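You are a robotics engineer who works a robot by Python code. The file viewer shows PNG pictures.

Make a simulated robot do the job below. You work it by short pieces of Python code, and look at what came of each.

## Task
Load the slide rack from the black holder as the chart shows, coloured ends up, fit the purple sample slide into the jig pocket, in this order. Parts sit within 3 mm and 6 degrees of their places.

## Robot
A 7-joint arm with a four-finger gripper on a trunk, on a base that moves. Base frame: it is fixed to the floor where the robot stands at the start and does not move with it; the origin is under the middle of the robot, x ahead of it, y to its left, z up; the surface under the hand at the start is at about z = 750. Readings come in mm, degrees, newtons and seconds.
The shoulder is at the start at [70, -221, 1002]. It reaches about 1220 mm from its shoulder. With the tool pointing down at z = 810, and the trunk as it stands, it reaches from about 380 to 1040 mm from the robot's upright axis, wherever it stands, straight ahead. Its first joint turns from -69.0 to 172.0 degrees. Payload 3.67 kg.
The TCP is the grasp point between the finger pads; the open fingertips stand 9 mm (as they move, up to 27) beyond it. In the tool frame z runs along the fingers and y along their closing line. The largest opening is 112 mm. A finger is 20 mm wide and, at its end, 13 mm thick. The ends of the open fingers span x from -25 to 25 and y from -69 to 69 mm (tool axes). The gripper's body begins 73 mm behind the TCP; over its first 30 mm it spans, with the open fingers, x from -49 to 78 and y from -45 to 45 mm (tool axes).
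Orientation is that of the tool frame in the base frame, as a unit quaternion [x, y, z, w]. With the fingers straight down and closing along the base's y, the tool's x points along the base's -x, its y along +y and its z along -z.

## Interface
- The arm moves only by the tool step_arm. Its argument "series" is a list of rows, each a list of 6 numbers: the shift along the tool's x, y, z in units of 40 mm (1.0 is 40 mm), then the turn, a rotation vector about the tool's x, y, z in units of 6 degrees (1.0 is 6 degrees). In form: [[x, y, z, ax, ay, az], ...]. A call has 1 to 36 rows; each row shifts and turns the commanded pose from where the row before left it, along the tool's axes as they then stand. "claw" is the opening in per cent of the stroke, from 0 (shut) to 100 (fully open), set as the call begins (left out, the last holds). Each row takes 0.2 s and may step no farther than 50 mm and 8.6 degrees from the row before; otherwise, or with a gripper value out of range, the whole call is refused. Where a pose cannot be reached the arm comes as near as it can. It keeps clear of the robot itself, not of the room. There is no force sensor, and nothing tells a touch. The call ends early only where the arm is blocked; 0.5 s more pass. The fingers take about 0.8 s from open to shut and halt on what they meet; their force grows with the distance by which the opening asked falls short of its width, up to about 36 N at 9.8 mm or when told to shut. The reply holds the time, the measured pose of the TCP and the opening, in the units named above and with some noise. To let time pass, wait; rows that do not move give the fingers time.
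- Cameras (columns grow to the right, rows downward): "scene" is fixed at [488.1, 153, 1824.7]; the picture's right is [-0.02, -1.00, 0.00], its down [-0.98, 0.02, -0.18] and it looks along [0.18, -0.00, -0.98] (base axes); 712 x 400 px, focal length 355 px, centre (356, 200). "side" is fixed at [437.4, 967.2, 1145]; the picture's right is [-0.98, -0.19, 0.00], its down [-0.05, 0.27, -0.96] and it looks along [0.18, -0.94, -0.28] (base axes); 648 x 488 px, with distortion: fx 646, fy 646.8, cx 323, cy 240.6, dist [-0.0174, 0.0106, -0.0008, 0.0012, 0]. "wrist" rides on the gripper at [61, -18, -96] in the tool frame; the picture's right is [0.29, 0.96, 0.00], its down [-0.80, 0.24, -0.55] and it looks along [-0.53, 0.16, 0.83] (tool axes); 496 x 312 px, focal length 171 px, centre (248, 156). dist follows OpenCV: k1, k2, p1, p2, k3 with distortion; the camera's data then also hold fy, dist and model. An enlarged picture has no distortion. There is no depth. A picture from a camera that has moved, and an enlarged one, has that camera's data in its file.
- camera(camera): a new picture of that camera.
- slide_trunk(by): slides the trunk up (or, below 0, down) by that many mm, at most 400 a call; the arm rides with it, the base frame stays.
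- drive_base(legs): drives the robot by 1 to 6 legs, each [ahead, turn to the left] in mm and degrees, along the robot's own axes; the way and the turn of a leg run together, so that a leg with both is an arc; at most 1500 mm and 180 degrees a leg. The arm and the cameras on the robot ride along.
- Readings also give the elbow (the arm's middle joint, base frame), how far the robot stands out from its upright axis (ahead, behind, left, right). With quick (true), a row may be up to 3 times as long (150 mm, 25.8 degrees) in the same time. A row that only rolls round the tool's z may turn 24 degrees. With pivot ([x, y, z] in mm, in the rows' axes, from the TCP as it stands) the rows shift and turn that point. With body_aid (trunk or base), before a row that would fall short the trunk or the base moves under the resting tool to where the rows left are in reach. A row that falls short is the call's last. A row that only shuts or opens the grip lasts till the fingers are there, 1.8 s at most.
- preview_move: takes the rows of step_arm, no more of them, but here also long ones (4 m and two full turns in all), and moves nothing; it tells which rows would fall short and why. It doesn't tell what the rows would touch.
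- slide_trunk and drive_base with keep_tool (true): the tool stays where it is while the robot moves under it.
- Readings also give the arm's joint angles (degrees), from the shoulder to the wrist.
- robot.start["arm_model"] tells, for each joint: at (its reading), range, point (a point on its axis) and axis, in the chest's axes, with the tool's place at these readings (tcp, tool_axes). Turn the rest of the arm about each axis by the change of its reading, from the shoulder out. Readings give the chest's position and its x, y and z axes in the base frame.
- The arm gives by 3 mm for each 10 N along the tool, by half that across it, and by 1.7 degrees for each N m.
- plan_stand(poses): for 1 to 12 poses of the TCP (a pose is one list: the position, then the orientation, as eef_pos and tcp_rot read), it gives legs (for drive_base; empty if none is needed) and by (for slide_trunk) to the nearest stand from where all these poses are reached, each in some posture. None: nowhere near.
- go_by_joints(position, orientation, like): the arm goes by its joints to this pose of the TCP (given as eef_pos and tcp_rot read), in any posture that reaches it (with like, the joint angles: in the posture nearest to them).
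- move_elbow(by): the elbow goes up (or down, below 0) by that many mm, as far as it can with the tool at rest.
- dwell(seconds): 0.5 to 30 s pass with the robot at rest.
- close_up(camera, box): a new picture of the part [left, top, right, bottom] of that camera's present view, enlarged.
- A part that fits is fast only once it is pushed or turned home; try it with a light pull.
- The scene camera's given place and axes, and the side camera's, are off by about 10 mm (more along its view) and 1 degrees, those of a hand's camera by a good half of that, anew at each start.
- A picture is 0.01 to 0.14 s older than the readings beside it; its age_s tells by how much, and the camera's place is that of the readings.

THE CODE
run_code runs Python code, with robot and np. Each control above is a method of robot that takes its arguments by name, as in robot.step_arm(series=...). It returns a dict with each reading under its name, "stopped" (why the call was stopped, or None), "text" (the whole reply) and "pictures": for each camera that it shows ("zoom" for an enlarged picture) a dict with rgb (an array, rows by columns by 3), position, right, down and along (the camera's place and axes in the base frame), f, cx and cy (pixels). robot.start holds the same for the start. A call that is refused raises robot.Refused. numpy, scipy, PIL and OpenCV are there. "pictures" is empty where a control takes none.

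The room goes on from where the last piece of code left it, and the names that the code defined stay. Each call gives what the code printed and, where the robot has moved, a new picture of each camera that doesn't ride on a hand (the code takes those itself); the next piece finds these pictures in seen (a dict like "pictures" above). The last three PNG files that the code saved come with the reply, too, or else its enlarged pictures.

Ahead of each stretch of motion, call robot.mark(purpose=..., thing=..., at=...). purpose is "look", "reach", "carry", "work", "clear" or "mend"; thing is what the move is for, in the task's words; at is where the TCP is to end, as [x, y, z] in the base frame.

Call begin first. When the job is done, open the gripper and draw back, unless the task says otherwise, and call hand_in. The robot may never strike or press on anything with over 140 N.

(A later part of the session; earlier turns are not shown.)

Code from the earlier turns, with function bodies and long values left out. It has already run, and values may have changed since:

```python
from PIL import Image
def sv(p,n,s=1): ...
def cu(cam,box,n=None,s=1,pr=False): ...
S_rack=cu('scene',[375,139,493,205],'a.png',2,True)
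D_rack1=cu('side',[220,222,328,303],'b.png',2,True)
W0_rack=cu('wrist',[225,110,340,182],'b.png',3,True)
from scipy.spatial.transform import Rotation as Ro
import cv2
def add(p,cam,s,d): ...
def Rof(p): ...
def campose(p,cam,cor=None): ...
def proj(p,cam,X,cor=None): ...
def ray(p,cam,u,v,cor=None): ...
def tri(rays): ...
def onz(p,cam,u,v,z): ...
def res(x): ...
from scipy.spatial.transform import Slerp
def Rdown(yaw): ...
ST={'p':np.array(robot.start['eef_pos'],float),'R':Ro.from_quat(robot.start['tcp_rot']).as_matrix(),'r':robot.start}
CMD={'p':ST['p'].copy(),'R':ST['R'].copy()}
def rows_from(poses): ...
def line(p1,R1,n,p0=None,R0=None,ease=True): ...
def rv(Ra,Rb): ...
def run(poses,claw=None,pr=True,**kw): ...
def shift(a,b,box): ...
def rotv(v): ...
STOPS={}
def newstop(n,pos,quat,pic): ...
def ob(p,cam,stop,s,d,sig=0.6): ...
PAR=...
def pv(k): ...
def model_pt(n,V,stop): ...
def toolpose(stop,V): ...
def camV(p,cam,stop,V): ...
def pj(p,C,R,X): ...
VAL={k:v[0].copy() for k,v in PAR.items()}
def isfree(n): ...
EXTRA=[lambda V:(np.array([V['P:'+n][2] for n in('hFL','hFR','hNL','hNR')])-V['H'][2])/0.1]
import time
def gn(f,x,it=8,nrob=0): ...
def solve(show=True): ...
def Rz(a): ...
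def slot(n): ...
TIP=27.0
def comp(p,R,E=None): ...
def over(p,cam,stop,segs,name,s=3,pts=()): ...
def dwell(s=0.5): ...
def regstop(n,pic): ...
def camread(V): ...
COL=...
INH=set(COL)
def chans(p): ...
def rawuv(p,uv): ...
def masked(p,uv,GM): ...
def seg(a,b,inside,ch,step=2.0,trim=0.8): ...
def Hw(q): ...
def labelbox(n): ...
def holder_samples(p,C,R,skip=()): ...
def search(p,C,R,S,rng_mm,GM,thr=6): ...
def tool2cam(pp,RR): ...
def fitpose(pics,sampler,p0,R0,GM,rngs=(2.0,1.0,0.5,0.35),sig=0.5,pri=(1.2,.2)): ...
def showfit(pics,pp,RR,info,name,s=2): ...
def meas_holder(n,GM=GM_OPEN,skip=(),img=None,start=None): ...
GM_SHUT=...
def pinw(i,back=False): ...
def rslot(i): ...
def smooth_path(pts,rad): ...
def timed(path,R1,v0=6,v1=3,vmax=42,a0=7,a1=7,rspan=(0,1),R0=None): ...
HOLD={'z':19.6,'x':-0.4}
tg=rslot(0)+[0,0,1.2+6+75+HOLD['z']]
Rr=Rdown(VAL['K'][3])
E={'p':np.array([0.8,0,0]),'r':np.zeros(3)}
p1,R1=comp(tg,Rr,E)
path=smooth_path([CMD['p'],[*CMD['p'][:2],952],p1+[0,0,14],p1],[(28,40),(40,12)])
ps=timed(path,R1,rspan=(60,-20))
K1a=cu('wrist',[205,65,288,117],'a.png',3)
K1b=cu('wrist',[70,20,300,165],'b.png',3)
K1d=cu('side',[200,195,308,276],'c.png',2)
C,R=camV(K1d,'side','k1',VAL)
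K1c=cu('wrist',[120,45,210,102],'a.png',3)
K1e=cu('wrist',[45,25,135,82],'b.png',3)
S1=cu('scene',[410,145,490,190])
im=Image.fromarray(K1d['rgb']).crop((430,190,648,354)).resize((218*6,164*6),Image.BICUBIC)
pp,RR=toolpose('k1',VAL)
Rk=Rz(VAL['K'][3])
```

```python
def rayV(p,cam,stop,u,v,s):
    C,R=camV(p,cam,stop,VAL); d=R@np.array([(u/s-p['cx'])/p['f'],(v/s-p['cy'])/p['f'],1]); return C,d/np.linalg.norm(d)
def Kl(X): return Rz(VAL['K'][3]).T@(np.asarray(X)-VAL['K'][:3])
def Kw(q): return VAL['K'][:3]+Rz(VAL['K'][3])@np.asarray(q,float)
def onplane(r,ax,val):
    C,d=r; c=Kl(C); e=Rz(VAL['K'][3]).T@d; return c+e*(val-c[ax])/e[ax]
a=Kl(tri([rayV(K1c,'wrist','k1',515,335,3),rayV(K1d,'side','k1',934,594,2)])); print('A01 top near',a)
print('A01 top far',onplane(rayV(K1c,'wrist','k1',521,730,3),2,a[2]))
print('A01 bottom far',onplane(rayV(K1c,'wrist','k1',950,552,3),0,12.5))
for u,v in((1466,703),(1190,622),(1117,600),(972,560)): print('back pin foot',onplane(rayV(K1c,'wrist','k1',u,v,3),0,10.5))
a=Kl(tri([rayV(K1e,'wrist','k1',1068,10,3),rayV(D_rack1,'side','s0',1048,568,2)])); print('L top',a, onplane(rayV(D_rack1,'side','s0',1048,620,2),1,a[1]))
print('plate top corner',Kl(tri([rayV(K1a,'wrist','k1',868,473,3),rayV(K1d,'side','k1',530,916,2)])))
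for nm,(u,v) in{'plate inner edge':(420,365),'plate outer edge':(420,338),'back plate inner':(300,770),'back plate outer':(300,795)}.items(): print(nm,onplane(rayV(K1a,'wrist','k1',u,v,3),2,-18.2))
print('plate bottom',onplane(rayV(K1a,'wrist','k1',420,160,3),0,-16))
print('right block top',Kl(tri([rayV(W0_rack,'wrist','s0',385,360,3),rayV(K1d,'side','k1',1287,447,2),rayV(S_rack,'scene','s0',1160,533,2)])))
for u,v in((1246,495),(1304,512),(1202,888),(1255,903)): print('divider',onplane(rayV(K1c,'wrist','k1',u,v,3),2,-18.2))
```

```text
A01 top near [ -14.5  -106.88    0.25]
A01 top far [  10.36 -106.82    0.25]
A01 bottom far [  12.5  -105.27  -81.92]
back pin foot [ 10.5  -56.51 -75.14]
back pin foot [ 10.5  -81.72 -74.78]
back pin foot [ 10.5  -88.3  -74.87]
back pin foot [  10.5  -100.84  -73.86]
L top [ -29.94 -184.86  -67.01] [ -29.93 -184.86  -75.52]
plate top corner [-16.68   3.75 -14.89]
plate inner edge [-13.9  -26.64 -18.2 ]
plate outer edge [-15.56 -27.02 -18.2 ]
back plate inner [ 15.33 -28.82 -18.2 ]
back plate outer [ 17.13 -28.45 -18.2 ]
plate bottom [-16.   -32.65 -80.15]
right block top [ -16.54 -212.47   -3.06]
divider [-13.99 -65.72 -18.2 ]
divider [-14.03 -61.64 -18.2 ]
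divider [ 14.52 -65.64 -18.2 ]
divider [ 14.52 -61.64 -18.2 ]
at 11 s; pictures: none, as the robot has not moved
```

```python
PR=1.15
INR={15,16,17,18,20,21,22,23,24,25,26,29}   # slot i lies between pins i and i+1
def rack_samples(p,C,R,held=True):
    S=[]; ez=np.array([0,0,1.])
    occ=[]
    for i in INR:
        c=Kl(rslot(i)); b=np.array([Kw([sx*14,c[1]+sy,z]) for sx in(-1,1) for sy in(-2.2,2.2) for z in(0.5,-20)])
        occ.append((i,cv2.convexHull(pj(p,C,R,b).astype(np.float32))))
    cy=Kl(C)[1]
    for i in range(31):
        for back in(0,1):
            X=pinw(i,back); v=(X-C)/np.linalg.norm(X-C); e1=np.cross(v,ez); e1/=np.linalg.norm(e1); e2=np.cross(e1,v); e2*=np.sign(e2[2])
            py=Kl(X)[1]; uv=pj(p,C,R,X)
            if abs(py-cy)>75: continue
            if any(cv2.pointPolygonTest(h,(float(uv[0]),float(uv[1])),True)>-3 and (back or abs(Kl(rslot(j))[1]-cy)<abs(py-cy)+3.5) for j,h in occ): continue
            if not back:
                for a in np.radians([0,35,65,90,115,145,180]):
                    n=np.cos(a)*e1+np.sin(a)*e2; S.append((X+PR*n,-np.sin(a)*e1+np.cos(a)*e2,X,'lit'))
                for dz in(3,6):
                    for s in(-1,1): S.append((X+s*PR*e1-dz*ez,ez,X-dz*ez,'lit'))
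            else:
                for dz in(22,28):
                    for s in(-1,1): S.append((X+s*PR*e1-dz*ez,ez,X-dz*ez,'lit'))
    for y0 in RACKDIV:
        for s in(-1,1): S+=seg(Kw([-13,y0+2*s,DIVZ]),Kw([13,y0+2*s,DIVZ]),Kw([0,y0,DIVZ]),'hold',3,1)
    return S
RACKDIV=[]; DIVZ=-16
GM_HELD=GM_SHUT+[np.array([(243,104),(244.5,96),(248,96),(248,105)],np.float32)]
t=time.time()
pp2,RR2,info=fitpose([K1a,K1c],rack_samples,STOPS['k1']['p'],STOPS['k1']['R'],GM_HELD,rngs=(2.2,1.2,0.6,0.4,0.3),pri=(1.2,.06))
print(info['n'],info['med'],info['x'],VAL['S:k1'],time.time()-t)
print(Kl(pp2+RR2@VAL['T:sl1N']),Kl(pp+RR@VAL['T:sl1N']))
showfit([K1a,K1c],pp2,RR2,info,'a.png',2)
for u,v in((1246,495),(1304,512),(1202,888),(1255,903)): print('divider',onplane(rayV(K1c,'wrist','k1',u,v,3),2,-18))
```

```text
182 0.27 [-1.43  0.21  0.58  0.    0.01 -0.01] [-1.24  0.28  0.26  0.01  0.08 -0.02] 0.3908686637878418
[-12.51  -3.9    7.1 ] [-12.47  -3.79   6.79]
divider [-14.03 -65.67 -18.  ]
divider [-14.08 -61.6  -18.  ]
divider [ 14.45 -65.6  -18.  ]
divider [ 14.45 -61.6  -18.  ]
at 11 s; pictures: a.png
```

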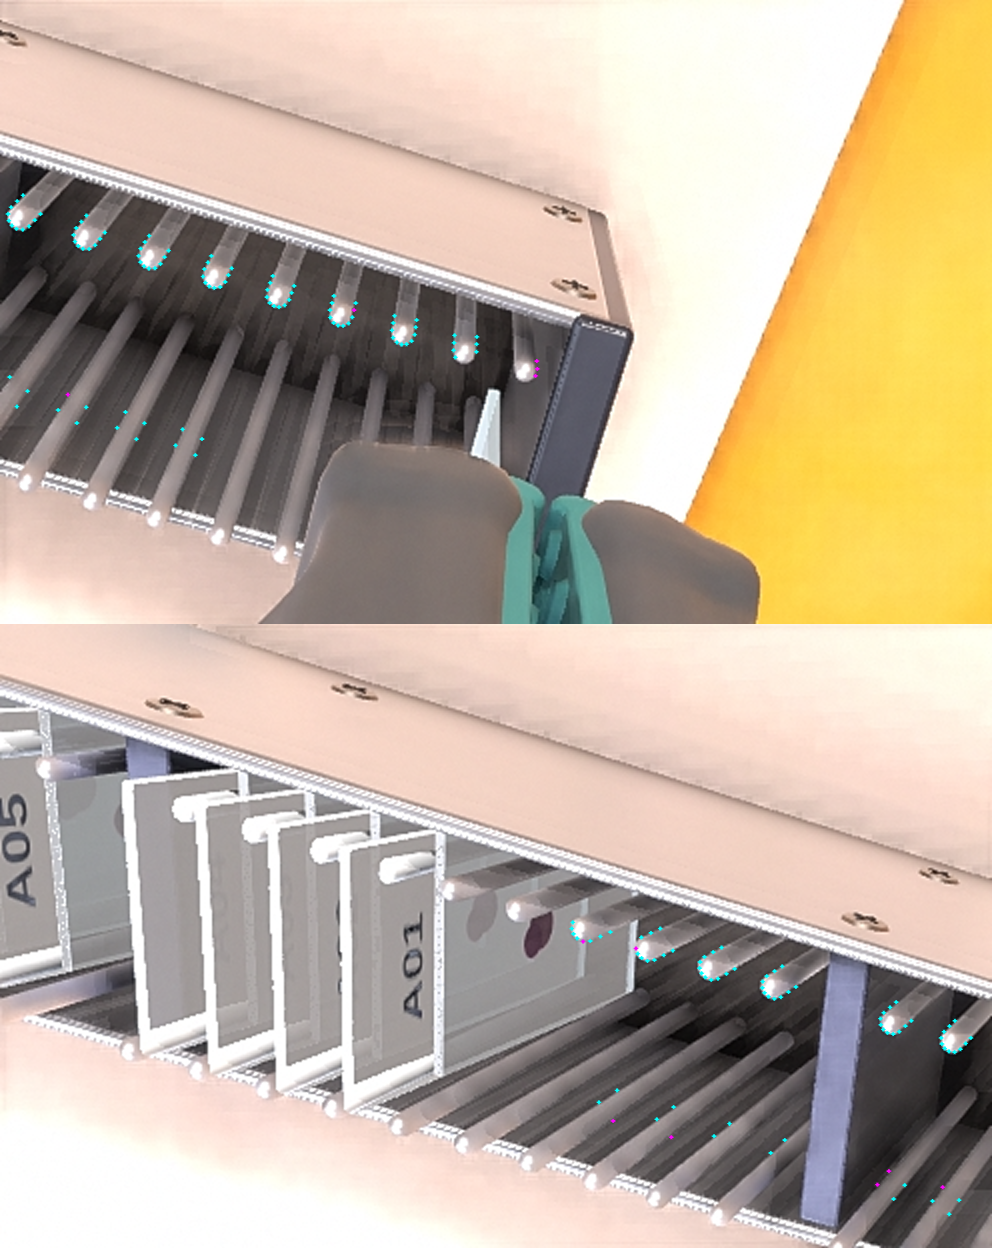

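```python
RACKDIV=[-63.6,-133.6]; DIVZ=-18
SL={'x':-0.87,'y':0.17,'zb':94.5}
def meas_rack(i,img=None,GM=None,quiet=False):
    pics=[cu('wrist',[205,65,288,117]),cu('wrist',[135,45,218,97]),cu('wrist',[270,80,353,132])]
    pp,RR,info=fitpose(pics,rack_samples,ST['p'],ST['R'],GM_HELD if GM is None else GM,rngs=(2.6,1.4,0.7,0.4,0.3),pri=(1.2,.06))
    b=Kl(pp+RR@[SL['x'],SL['y'],SL['zb']])-Kl(rslot(i)); t=Kl(pp+RR@[SL['x'],0,27])-Kl(rslot(i))
    print('fit n',info['n'],'med',info['med'],'vs reading',info['x'],'| slide bottom',b,'tips',t,'rot',rv(RR,Rdown(VAL['K'][3])),'| true-cmd',pp-CMD['p'],rv(RR,CMD['R']))
    if img: showfit(pics[:1],pp,RR,info,img,2)
    ST['tp'],ST['tR']=pp,RR; ST['pics']=pics; ST['info']=info
    return pp,RR,b
pp,RR,b=meas_rack(0)
Rk=Rz(VAL['K'][3]); p0=CMD['p'].copy(); dl=Rk@[-b[0],-b[1],0]
ps=[(p0+dl+[0,0,-z],CMD['R']) for z in(2,6,12,17,19.5,19.5)]
r=run(ps)
pp,RR,b=meas_rack(0,'a.png')
cu('side',[200,205,308,286],'c.png',1.5);
```

```text
fit n 201 med 0.25 vs reading [-1.4   0.19  0.45  0.    0.01 -0.01] | slide bottom [-0.06 -0.71  6.95] tips [-0.03 -1.02 74.45] rot [ 0.12 -0.01 -0.04] | true-cmd [ 0.23 -1.08 -0.7 ] [ 0.12 -0.01 -0.13]
t 12.2 pos [780.6  11.1 911.5] err [ 1.09 -0.24  0.75] rot err [ 0.14  0.21 -0.12] gap 1.3 stopped None
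fit n 183 med 0.21 vs reading [ 0.02 -0.61 -0.76  0.   -0.   -0.01] | slide bottom [  0.43   0.41 -11.86] tips [ 0.72  0.14 55.64] rot [ 0.15  0.21 -0.04] | true-cmd [ 1.11 -0.85 -0.01] [ 0.15  0.21 -0.13]
at 12 s; pictures: scene, side, a.png, c.png
```

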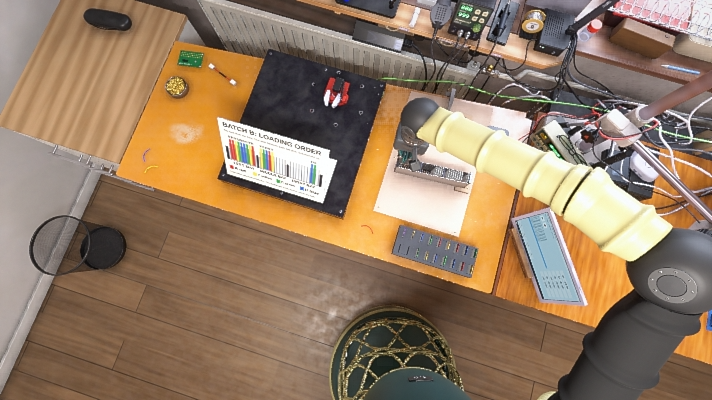

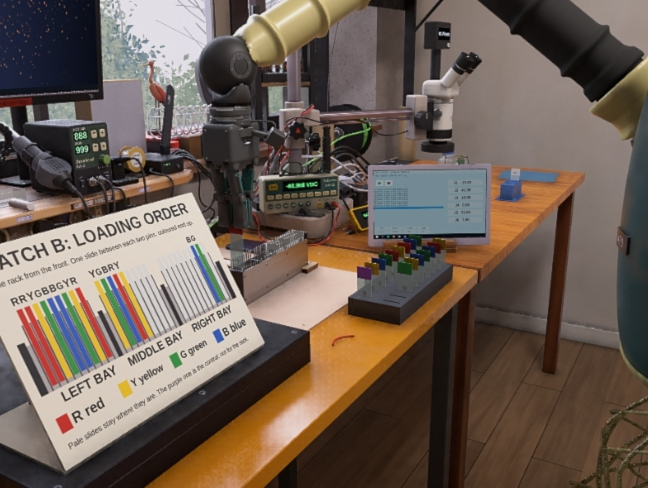

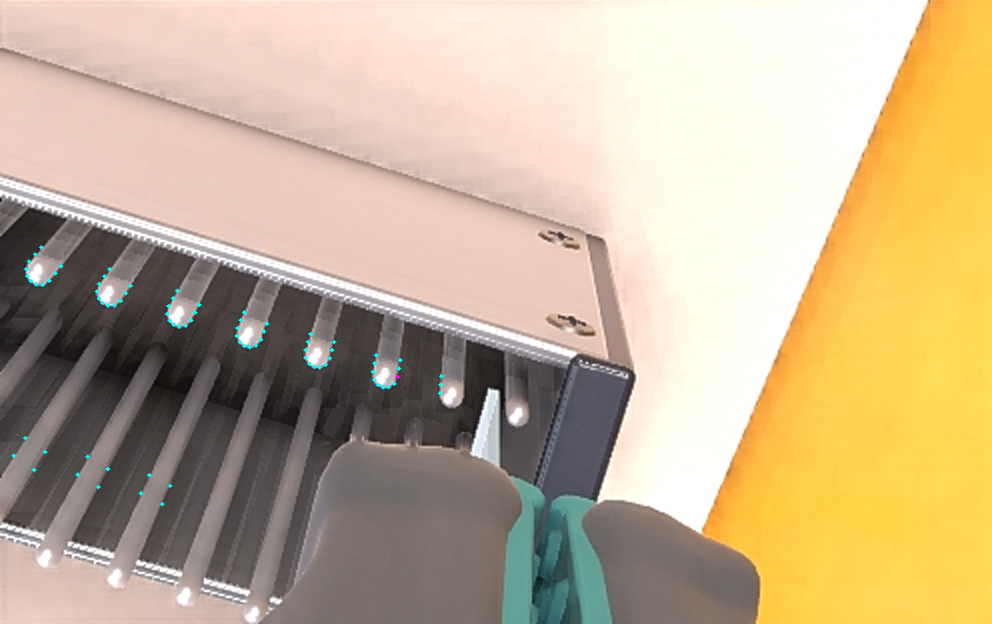

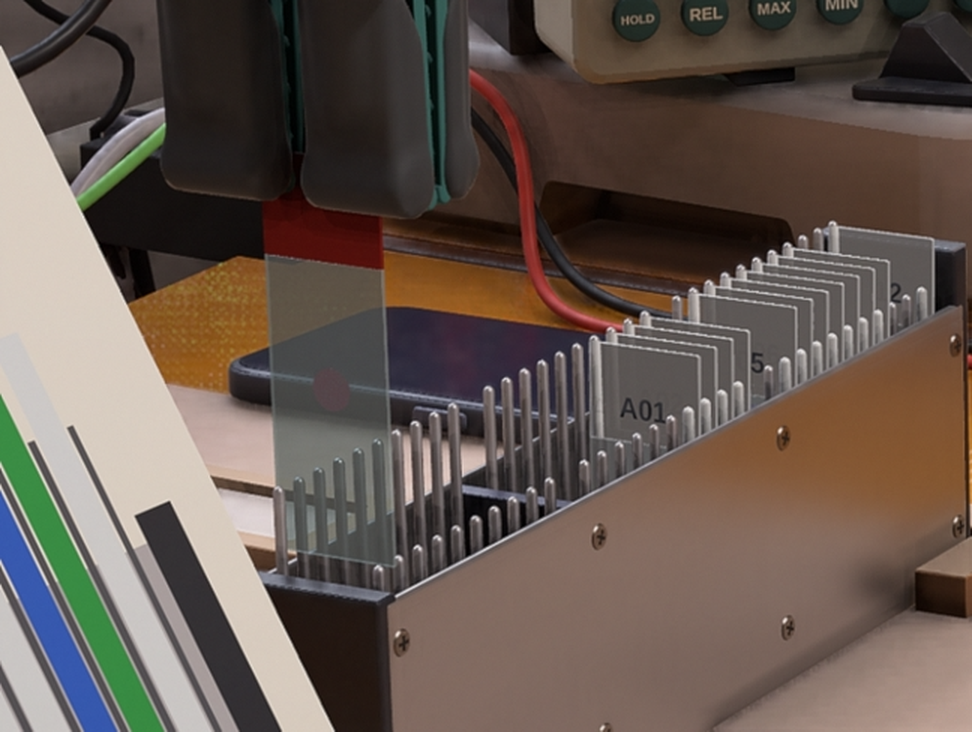

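```python
p0=CMD['p'].copy(); dl=Rk@[-0.5,-0.3,0]
ps=[(p0+dl+[0,0,-z],CMD['R']) for z in(4,12,24,36,45,50.5,52.6)]
r=run(ps)
pp,RR,b=meas_rack(0,'a.png')
cu('side',[200,215,308,296],'c.png',1.5);
```

```text
t 13.9 pos [780.7  10.1 856.3] err [ 1.75 -1.08 -1.85] rot err [ 0.14  0.21 -0.12] gap 1.3 stopped None
fit n 63 med 0.28 vs reading [ 0.19  0.69  0.99 -0.    0.   -0.01] | slide bottom [  0.61   0.76 -65.32] tips [0.9  0.49 2.18] rot [ 0.14  0.21 -0.04] | true-cmd [ 1.94 -0.39 -0.87] [ 0.14  0.21 -0.13]
at 14 s; pictures: scene, side, a.png, c.png
```

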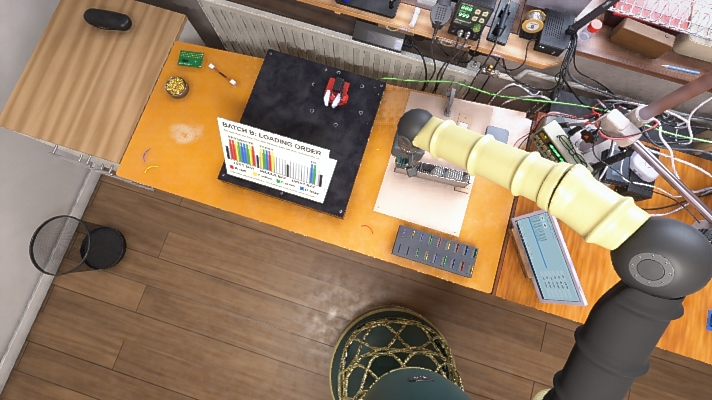

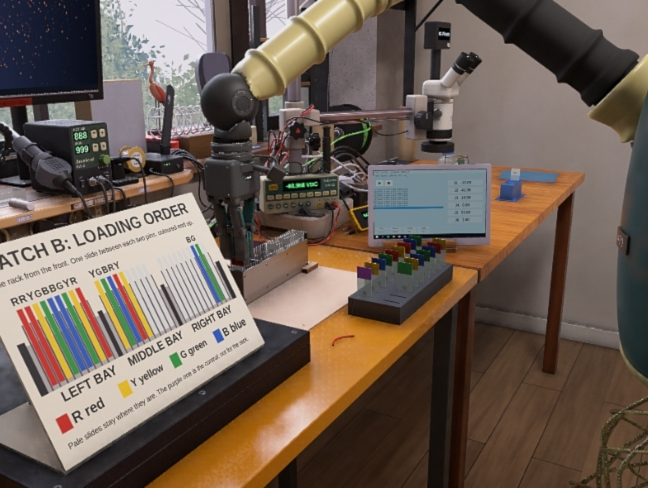

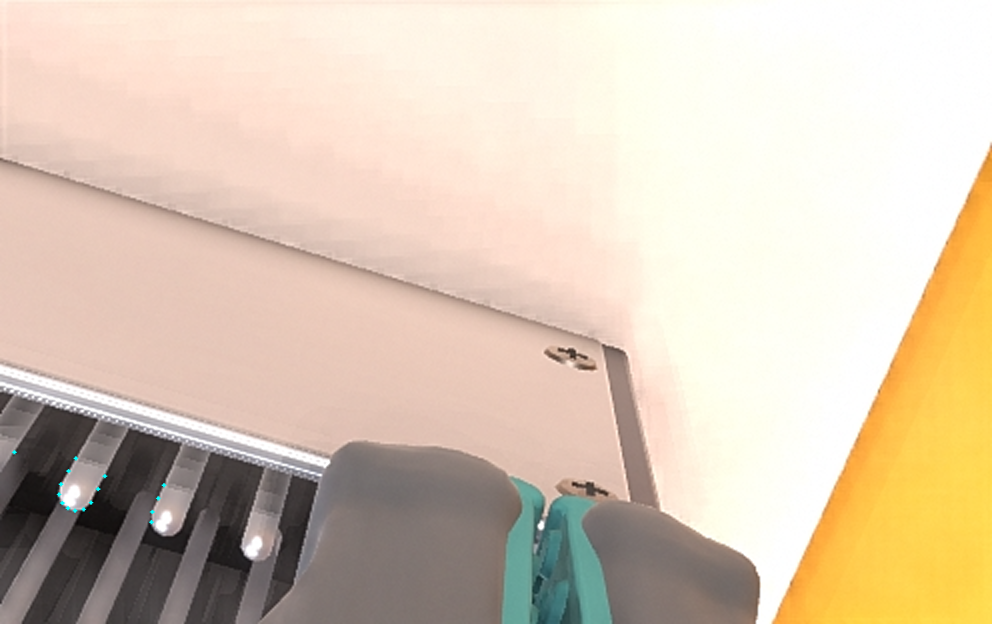

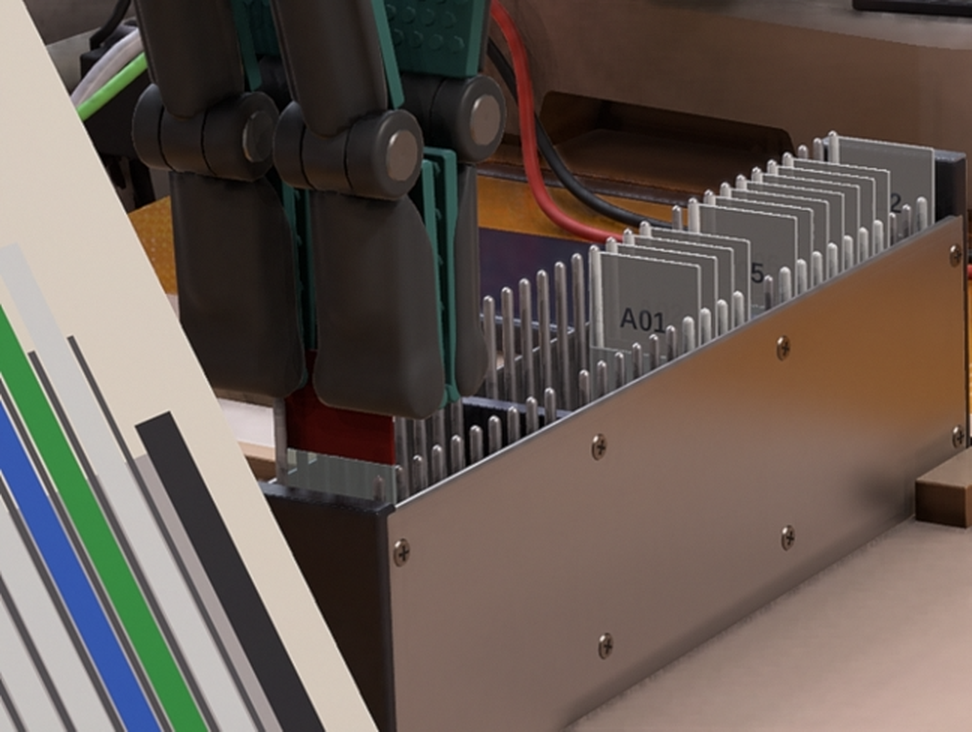

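```python
EH={'p':np.array([1.5,0,0.]),'r':np.array([-0.08,0.0,-0.1])}
EK={'p':np.array([0.6,-0.9,-0.4]),'r':np.array([0.13,0.1,-0.13])}
NAME={'R':'red slide','Y':'yellow slide','G':'green slide','B':'blue slide','P':'purple sample slide'}
DEPTH=6.5
fl=lambda v:[round(float(a),1) for a in v]
def release(n,i):
    robot.mark(purpose='clear',thing=NAME[COL[n]],at=fl(ST['tp']))
    run([(CMD['p'],CMD['R'])],claw=12); INR.add(i)
def reach(n,img=None):
    g=slot(n)+[0,0,TIP-DEPTH]; p1,R1=comp(g+[0,0,DEPTH+5],Rdown(VAL['H'][3]),EH)
    path=smooth_path([CMD['p'],[*CMD['p'][:2],884],p1+[0,0,22],p1],[(20,45),(45,18)])
    ps=timed(path,R1,v0=5,v1=2.5,a0=8,a1=6,rspan=(20,-25))
    robot.mark(purpose='reach',thing=NAME[COL[n]],at=fl(g))
    run(ps+[ps[-1]]); return meas_holder(n,img=img)
release('f1',0)
pp,RR=reach('b4','a.png')
cu('side',[220,222,328,303],'b.png',1.5); cu('scene',[385,145,445,179],'c.png',1.5);
```

```text
t 14.7 pos [780.8   9.9 856.1] err [ 1.85 -1.28 -2.05] rot err [ 0.14  0.21 -0.12] gap 13.0 stopped None
t 17.5 pos [540.2 -89.  859.2] err [ 1.94  0.2  -0.68] rot err [0.2  0.3  0.03] gap 13.0 stopped None
fit n 350 med 0.29 vs reading [-0.23  0.07 -0.56 -0.01 -0.05  0.05] | slot in tool [-0.06 -0.42 30.75] rot [0.27 0.25 0.18] | true-cmd [ 1.7   0.27 -1.25] [0.19 0.25 0.08]
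at 18 s; pictures: scene, side, a.png, b.png, c.png
```

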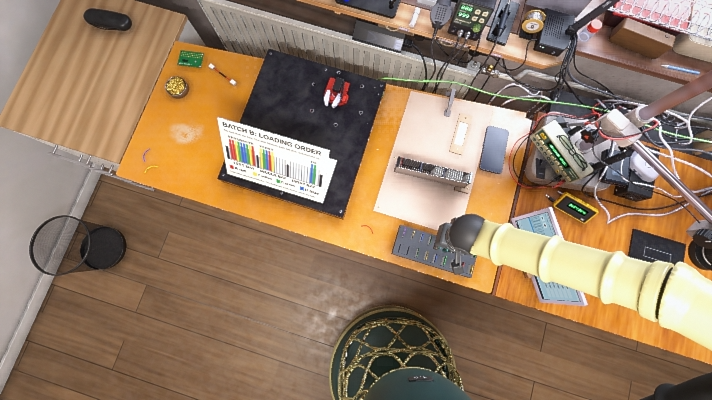

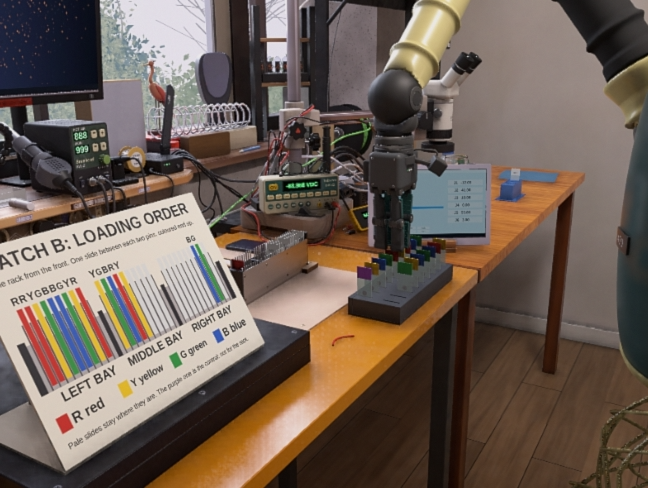

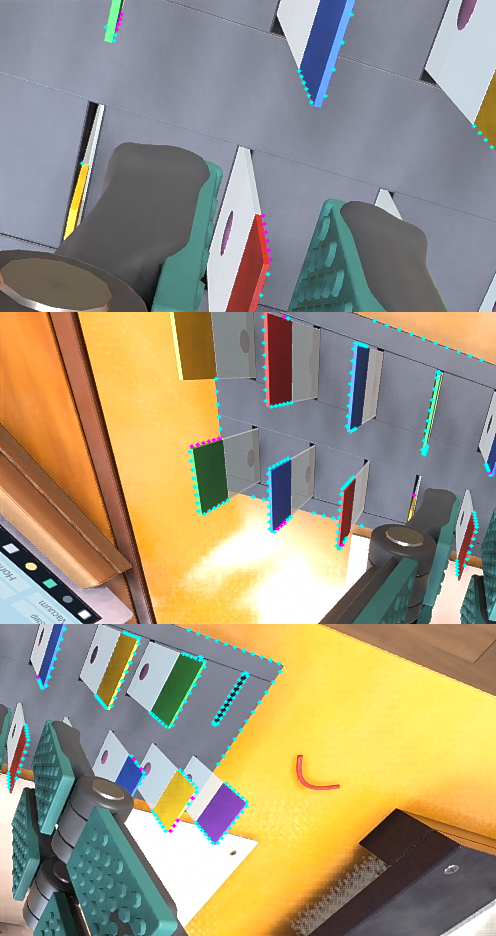

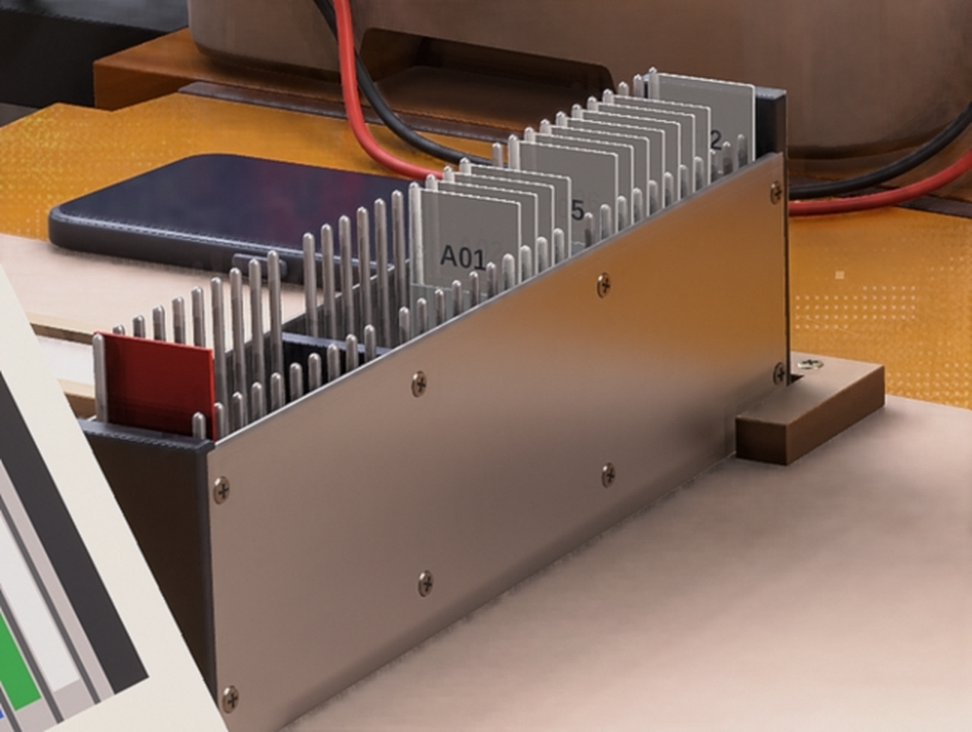

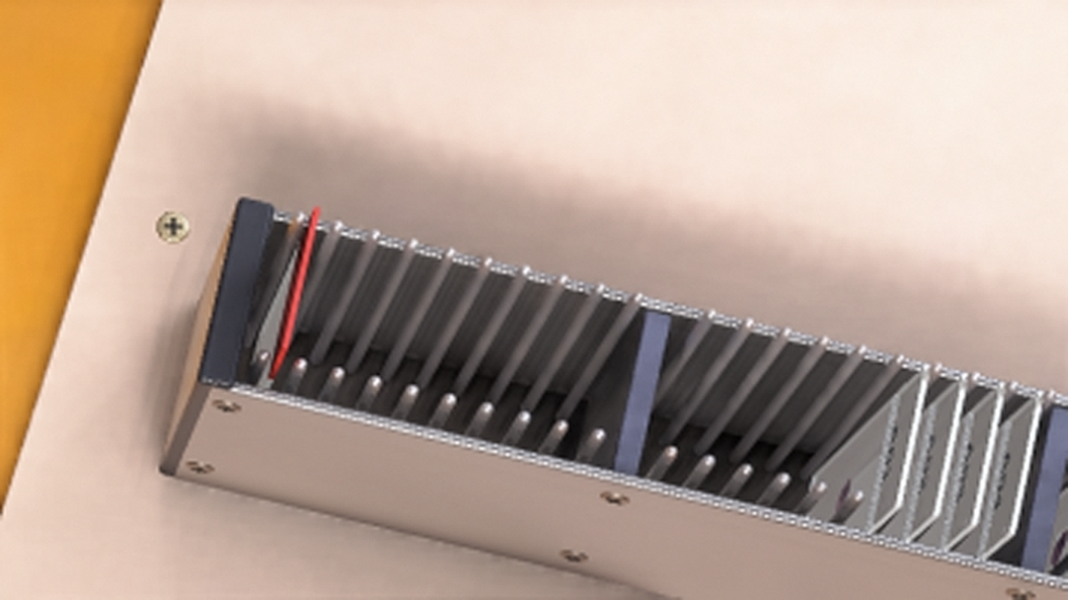

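```python
TIPT=cv2.cvtColor(K1a['rgb'],cv2.COLOR_RGB2GRAY)[190:212,240:254].astype(np.float32); TIPUV=np.array([742/3-240,586/3-190])
def slidetip(p):
    g=cv2.cvtColor(p['rgb'],cv2.COLOR_RGB2GRAY).astype(np.float32); m=cv2.matchTemplate(g[170:232,222:272],TIPT,cv2.TM_CCOEFF_NORMED); _,mx,_,(x,y)=cv2.minMaxLoc(m)
    sub=lambda a,b,c:0.5*(a-c)/(a-2*b+c)
    try: uv=np.array([222+x+sub(*m[y,x-1:x+2]),170+y+sub(*m[y-1:y+2,x])])+TIPUV
    except Exception: return None,mx
    C,R=tool2cam(np.zeros(3),np.eye(3)); d=R@[(uv[0]-p['cx'])/p['f'],(uv[1]-p['cy'])/p['f'],1]
    return C+d*(SL['zb']-C[2])/d[2],mx
def grip(n):
    pp,RR=ST['tp'],ST['tR']; g=slot(n)+Rz(VAL['H'][3])@[VAL['Hd'][6],0,0]+[0,0,TIP-DEPTH]; Rg=Rdown(VAL['H'][3])
    d=g-pp; R1=rotv(0.7*rv(Rg,RR))@CMD['R']; p0=CMD['p'].copy()
    run([(p0+d*[1,1,.3],R1),(p0+d*[1,1,.8],R1),(p0+d,R1),(p0+d,R1)])
    pp,RR=meas_holder(n); s=RR.T@(slot(n)-pp); sb=RR.T@(slot(n)-[0,0,62]-pp)
    assert abs(sb[1])<1.3 and abs(s[0])<2.5 and 18.3<s[2]<22.3,(s,sb)
    dy=0.6*sb[1] if abs(sb[1])>0.45 else 0
    r=run([(CMD['p']+CMD['R']@[0,dy,0],CMD['R'])],claw=0); assert 0.6<r['finger_gap']<2.0,r['finger_gap']
    INH.discard(n); SL['zb']=s[2]+75; SL['x']=s[0]-VAL['Hd'][6]; SL['y']=0.15
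    EH['p']=0.5*EH['p']+0.5*(pp-CMD['p']); EH['r']=0.6*EH['r']+0.4*rv(RR,CMD['R'])
def carry(n,i,img='a.png'):
    Rr=Rdown(VAL['K'][3]); tg=rslot(i)+[0,0,6]-Rr@[SL['x'],SL['y'],SL['zb']]; p1,R1=comp(tg,Rr,EK)
    path=smooth_path([CMD['p'],[*CMD['p'][:2],953],p1+[0,0,18],p1],[(28,40),(40,15)])
    ps=timed(path,R1,v0=5,v1=2.5,a0=7,a1=6,rspan=(60,-25))
    robot.mark(purpose='carry',thing=NAME[COL[n]],at=fl(rslot(i)+[0,0,29.5]))
    r=run(ps+[ps[-1]]); assert 0.6<r['finger_gap']<2.0
    return hover(i,img)
def hover(i,img='a.png'):
    pp,RR,b=meas_rack(i,img); q,mx=slidetip(ST['pics'][0]); print('tip in tool',q,round(mx,2),'expected',SL['x']+12.43,SL['y'])
    ok=q is not None and mx>0.7 and abs(q[0]-12.43-SL['x'])<1.5 and abs(q[1])<1.2 and ST['info']['n']>60 and ST['info']['med']<0.5
    if ok: SL['x'],SL['y']=q[0]-12.43,q[1]
    b=Kl(pp+RR@[SL['x'],SL['y'],SL['zb']])-Kl(rslot(i)); print('bottom',b,'ok',ok)
    EK['p']=0.5*EK['p']+0.5*(pp-CMD['p']); EK['r']=0.6*EK['r']+0.4*rv(RR,CMD['R'])
    return ok and abs(b[0])<3 and abs(b[1])<2.5
print(grip('b4')); print(carry('b4',1))
```

```text
t 18.5 pos [539.7 -89.5 848.9] err [ 1.86 -0.1  -0.73] rot err [0.32 0.03 0.16] gap 13.0 stopped None
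fit n 320 med 0.34 vs reading [-0.24  0.14 -0.07  0.   -0.08  0.02] | slot in tool [-0.18  0.15 20.94] rot [ 0.21 -0.23  0.15] | true-cmd [ 1.62  0.03 -0.8 ] [ 0.32 -0.05  0.18]
t 19.0 pos [537.7 -89.1 848.9] err [-0.14  0.3  -0.73] rot err [-0.04 -0.03  0.16] gap 1.2 stopped None
None
t 22.3 pos [778.3   6.  929.9] err [-0.06  1.05 -0.54] rot err [ 0.    0.   -0.39] gap 1.2 stopped None
fit n 206 med 0.29 vs reading [ 0.61 -1.12  0.41 -0.   -0.    0.  ] | slide bottom [-0.05  0.62  6.27] tips [-0.21  0.59 75.21] rot [-0.13 -0.1  -0.26] | true-cmd [ 0.55 -0.07 -0.13] [ 0.   -0.   -0.39]
tip in tool None 0.62 expected 12.484143656437373 0.15
bottom [-0.05  0.62  6.27] ok False
False
at 22 s; pictures: scene, side, a.png
```

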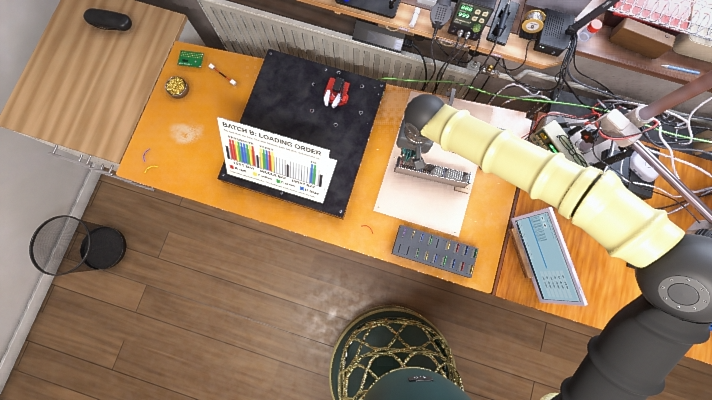

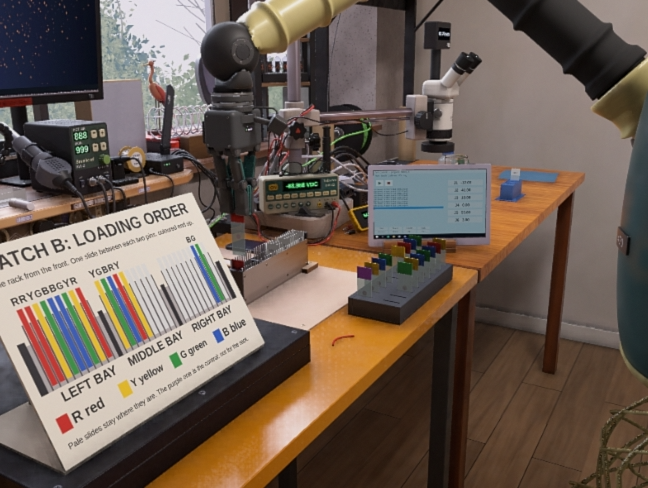

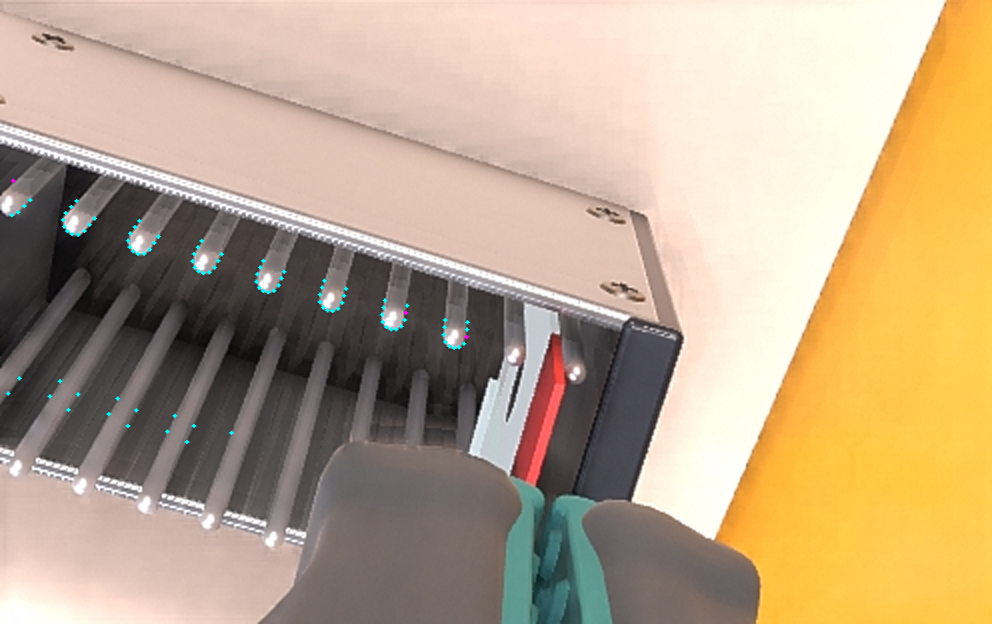

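```python
TIPT=cv2.cvtColor(K1a['rgb'],cv2.COLOR_RGB2GRAY)[190:214,236:248].astype(np.float32); TIPUV=np.array([742/3-236,586/3-190])
def slidetip(p):
    g=cv2.cvtColor(p['rgb'],cv2.COLOR_RGB2GRAY).astype(np.float32)
    C,R=tool2cam(np.zeros(3),np.eye(3)); e=pj(p,C,R,np.array([SL['x']+12.43,0.15,SL['zb']]))-TIPUV; x0,y0=int(round(e[0]))-5,int(round(e[1]))-9
    m=cv2.matchTemplate(g[y0:y0+18+24,x0:x0+10+12],TIPT,cv2.TM_CCOEFF_NORMED); _,mx,_,(x,y)=cv2.minMaxLoc(m)
    sub=lambda a,b,c:0.5*(a-c)/(a-2*b+c)
    try: uv=np.array([x0+x+sub(*m[y,x-1:x+2]),y0+y+sub(*m[y-1:y+2,x])])+TIPUV
    except Exception: return None,mx
    d=R@[(uv[0]-p['cx'])/p['f'],(uv[1]-p['cy'])/p['f'],1]; ST['tipuv']=uv
    return C+d*(SL['zb']-C[2])/d[2],mx
def insert(i,img=None):
    pp,RR=ST['tp'],ST['tR']; Rk=Rz(VAL['K'][3]); loc=np.array([SL['x'],SL['y'],SL['zb']])
    R1=rotv(0.5*rv(Rdown(VAL['K'][3]),RR))@CMD['R']; R2=R1@CMD['R'].T@RR
    b=Kl(pp+R2@loc)-Kl(rslot(i)); tz=Kl(pp+R2@[0,0,27])[2]; D=tz-3.1
    p0=CMD['p'].copy(); dl=Rk@[-b[0]-0.3,-b[1]-0.15,0]; dd=Rk@[-0.7,-0.4,0]
    zs=[1.5,5,11,19,30,44,56,D-7,D-2,D]
    run([(p0+dl+dd*z/D-[0,0,z],R1) for z in zs])
    pp,RR,b=meas_rack(i,img); t=Kl(pp+RR@[SL['x'],0,27])-Kl(rslot(i))
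    return abs(t[1])<2.0 and 1.0<t[2]<5.5 and 0.6<ST['r']['finger_gap']<2.0
ok=hover(1,None); print(ok,ST['tipuv']*2)
if ok: print(insert(1,'a.png')); cu('side',[200,215,308,296],'c.png',1.2)
```

```text
fit n 205 med 0.29 vs reading [ 0.6  -1.12  0.44 -0.   -0.    0.  ] | slide bottom [-0.06  0.62  6.29] tips [-0.21  0.59 75.24] rot [-0.13 -0.1  -0.25] | true-cmd [ 0.54 -0.07 -0.11] [-0.   -0.   -0.38]
tip in tool [11.95  0.11 95.94] 0.96 expected 12.484143656437373 0.15
bottom [0.48 0.58 6.29] ok True
True [495.16 381.55]
t 24.7 pos [779.1   5.8 858.3] err [ 2.38  1.66 -0.01] rot err [0.06 0.05 0.05] gap 1.2 stopped None
fit n 65 med 0.29 vs reading [-0.94 -1.5   0.21 -0.    0.   -0.  ] | slide bottom [ -0.31  -0.01 -65.54] tips [-0.3  -0.12  3.41] rot [-0.    0.    0.31] | true-cmd [1.44 0.16 0.2 ] [0.06 0.05 0.05]
True
at 25 s; pictures: scene, side, a.png, c.png
```

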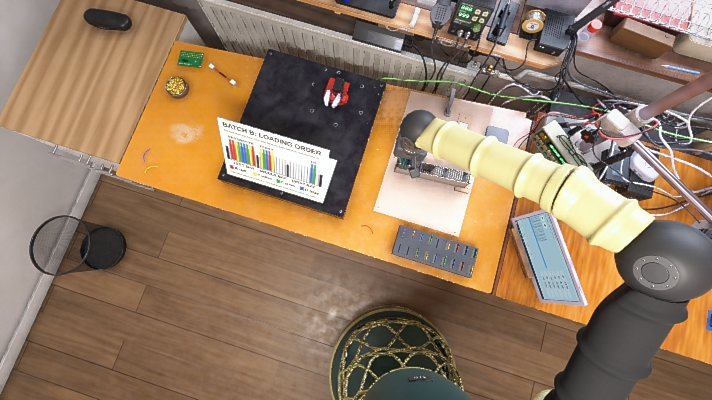

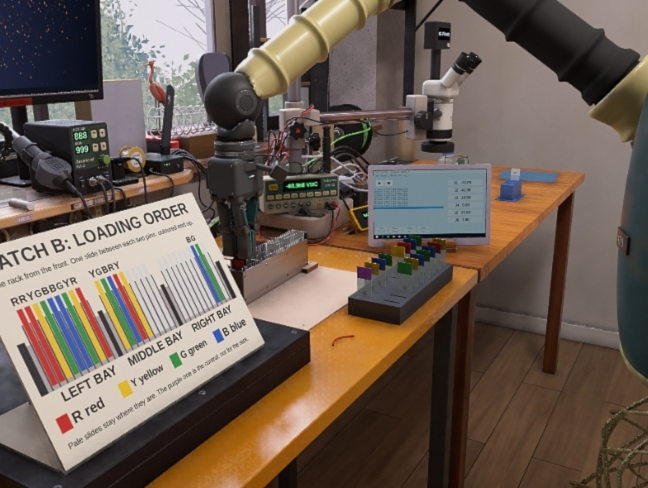

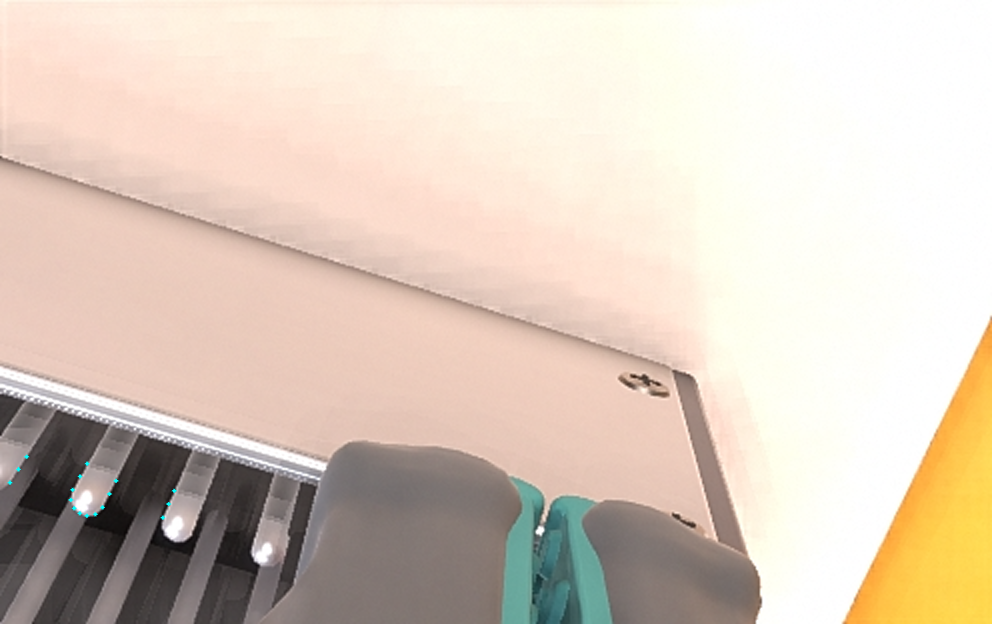

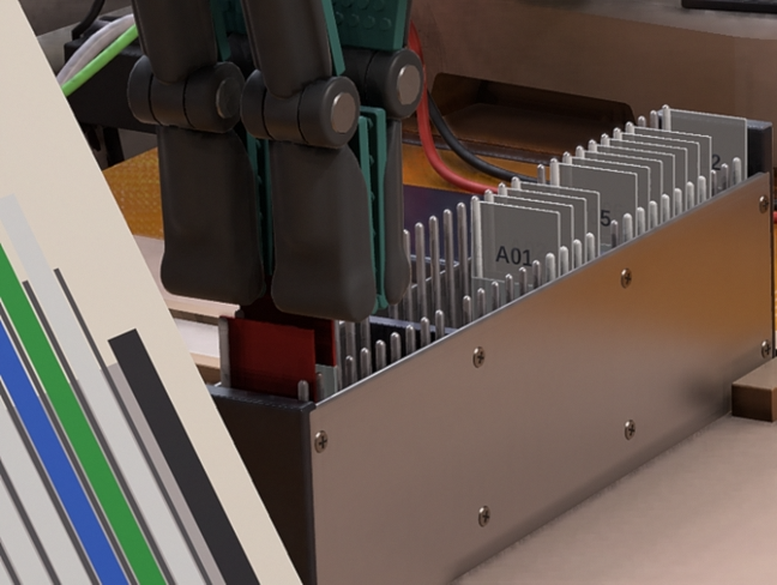

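```python
release('b4',1)
reach('b1'); cu('scene',[392,148,478,196],'b.png',1.3)
grip('b1'); ok=carry('b1',2); print(ok)
```

```text
t 25.2 pos [779.5   5.5 857.9] err [ 2.78  1.36 -0.41] rot err [0.06 0.05 0.05] gap 13.3 stopped None
t 27.9 pos [565.2 -14.7 859.9] err [ 2.33  0.51 -0.38] rot err [ 0.29 -0.17 -0.08] gap 13.3 stopped None
fit n 331 med 0.24 vs reading [-0.11 -0.66  0.13 -0.08 -0.01  0.03] | slot in tool [ 0.73 -0.14 32.14] rot [ 0.12 -0.16 -0.06] | true-cmd [ 2.22 -0.15 -0.26] [ 0.2  -0.18 -0.05]
t 28.9 pos [563.4 -15.2 849.9] err [ 1.41 -0.24  1.26] rot err [ 0.37 -0.28 -0.13] gap 13.3 stopped None
fit n 305 med 0.25 vs reading [-0.02 -0.09 -0.85 -0.07  0.01  0.03] | slot in tool [-0.94  0.36 21.17] rot [ 0.14 -0.14 -0.06] | true-cmd [ 1.38 -0.32  0.41] [ 0.31 -0.27 -0.1 ]
t 29.6 pos [563.3 -15.3 849.9] err [ 1.31 -0.34  1.26] rot err [ 0.07  0.   -0.02] gap 1.0 stopped None
t 32.7 pos [778.1  -1.7 930.1] err [ 2.11 -0.05 -0.36] rot err [ 0.27  0.01 -0.21] gap 1.0 stopped None
fit n 207 med 0.31 vs reading [-0.24 -0.59  0.87  0.    0.01 -0.03] | slide bottom [1.31 0.38 6.7 ] tips [ 1.35 -0.05 75.87] rot [ 0.23 -0.03  0.05] | true-cmd [ 1.87 -0.64  0.51] [ 0.28  0.01 -0.24]
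tip in tool [11.39  0.23 96.17] 0.91 expected 11.72711768915266 0.15
bottom [1.65 0.46 6.7 ] ok True
True
at 33 s; pictures: scene, side, b.png, a.png
```

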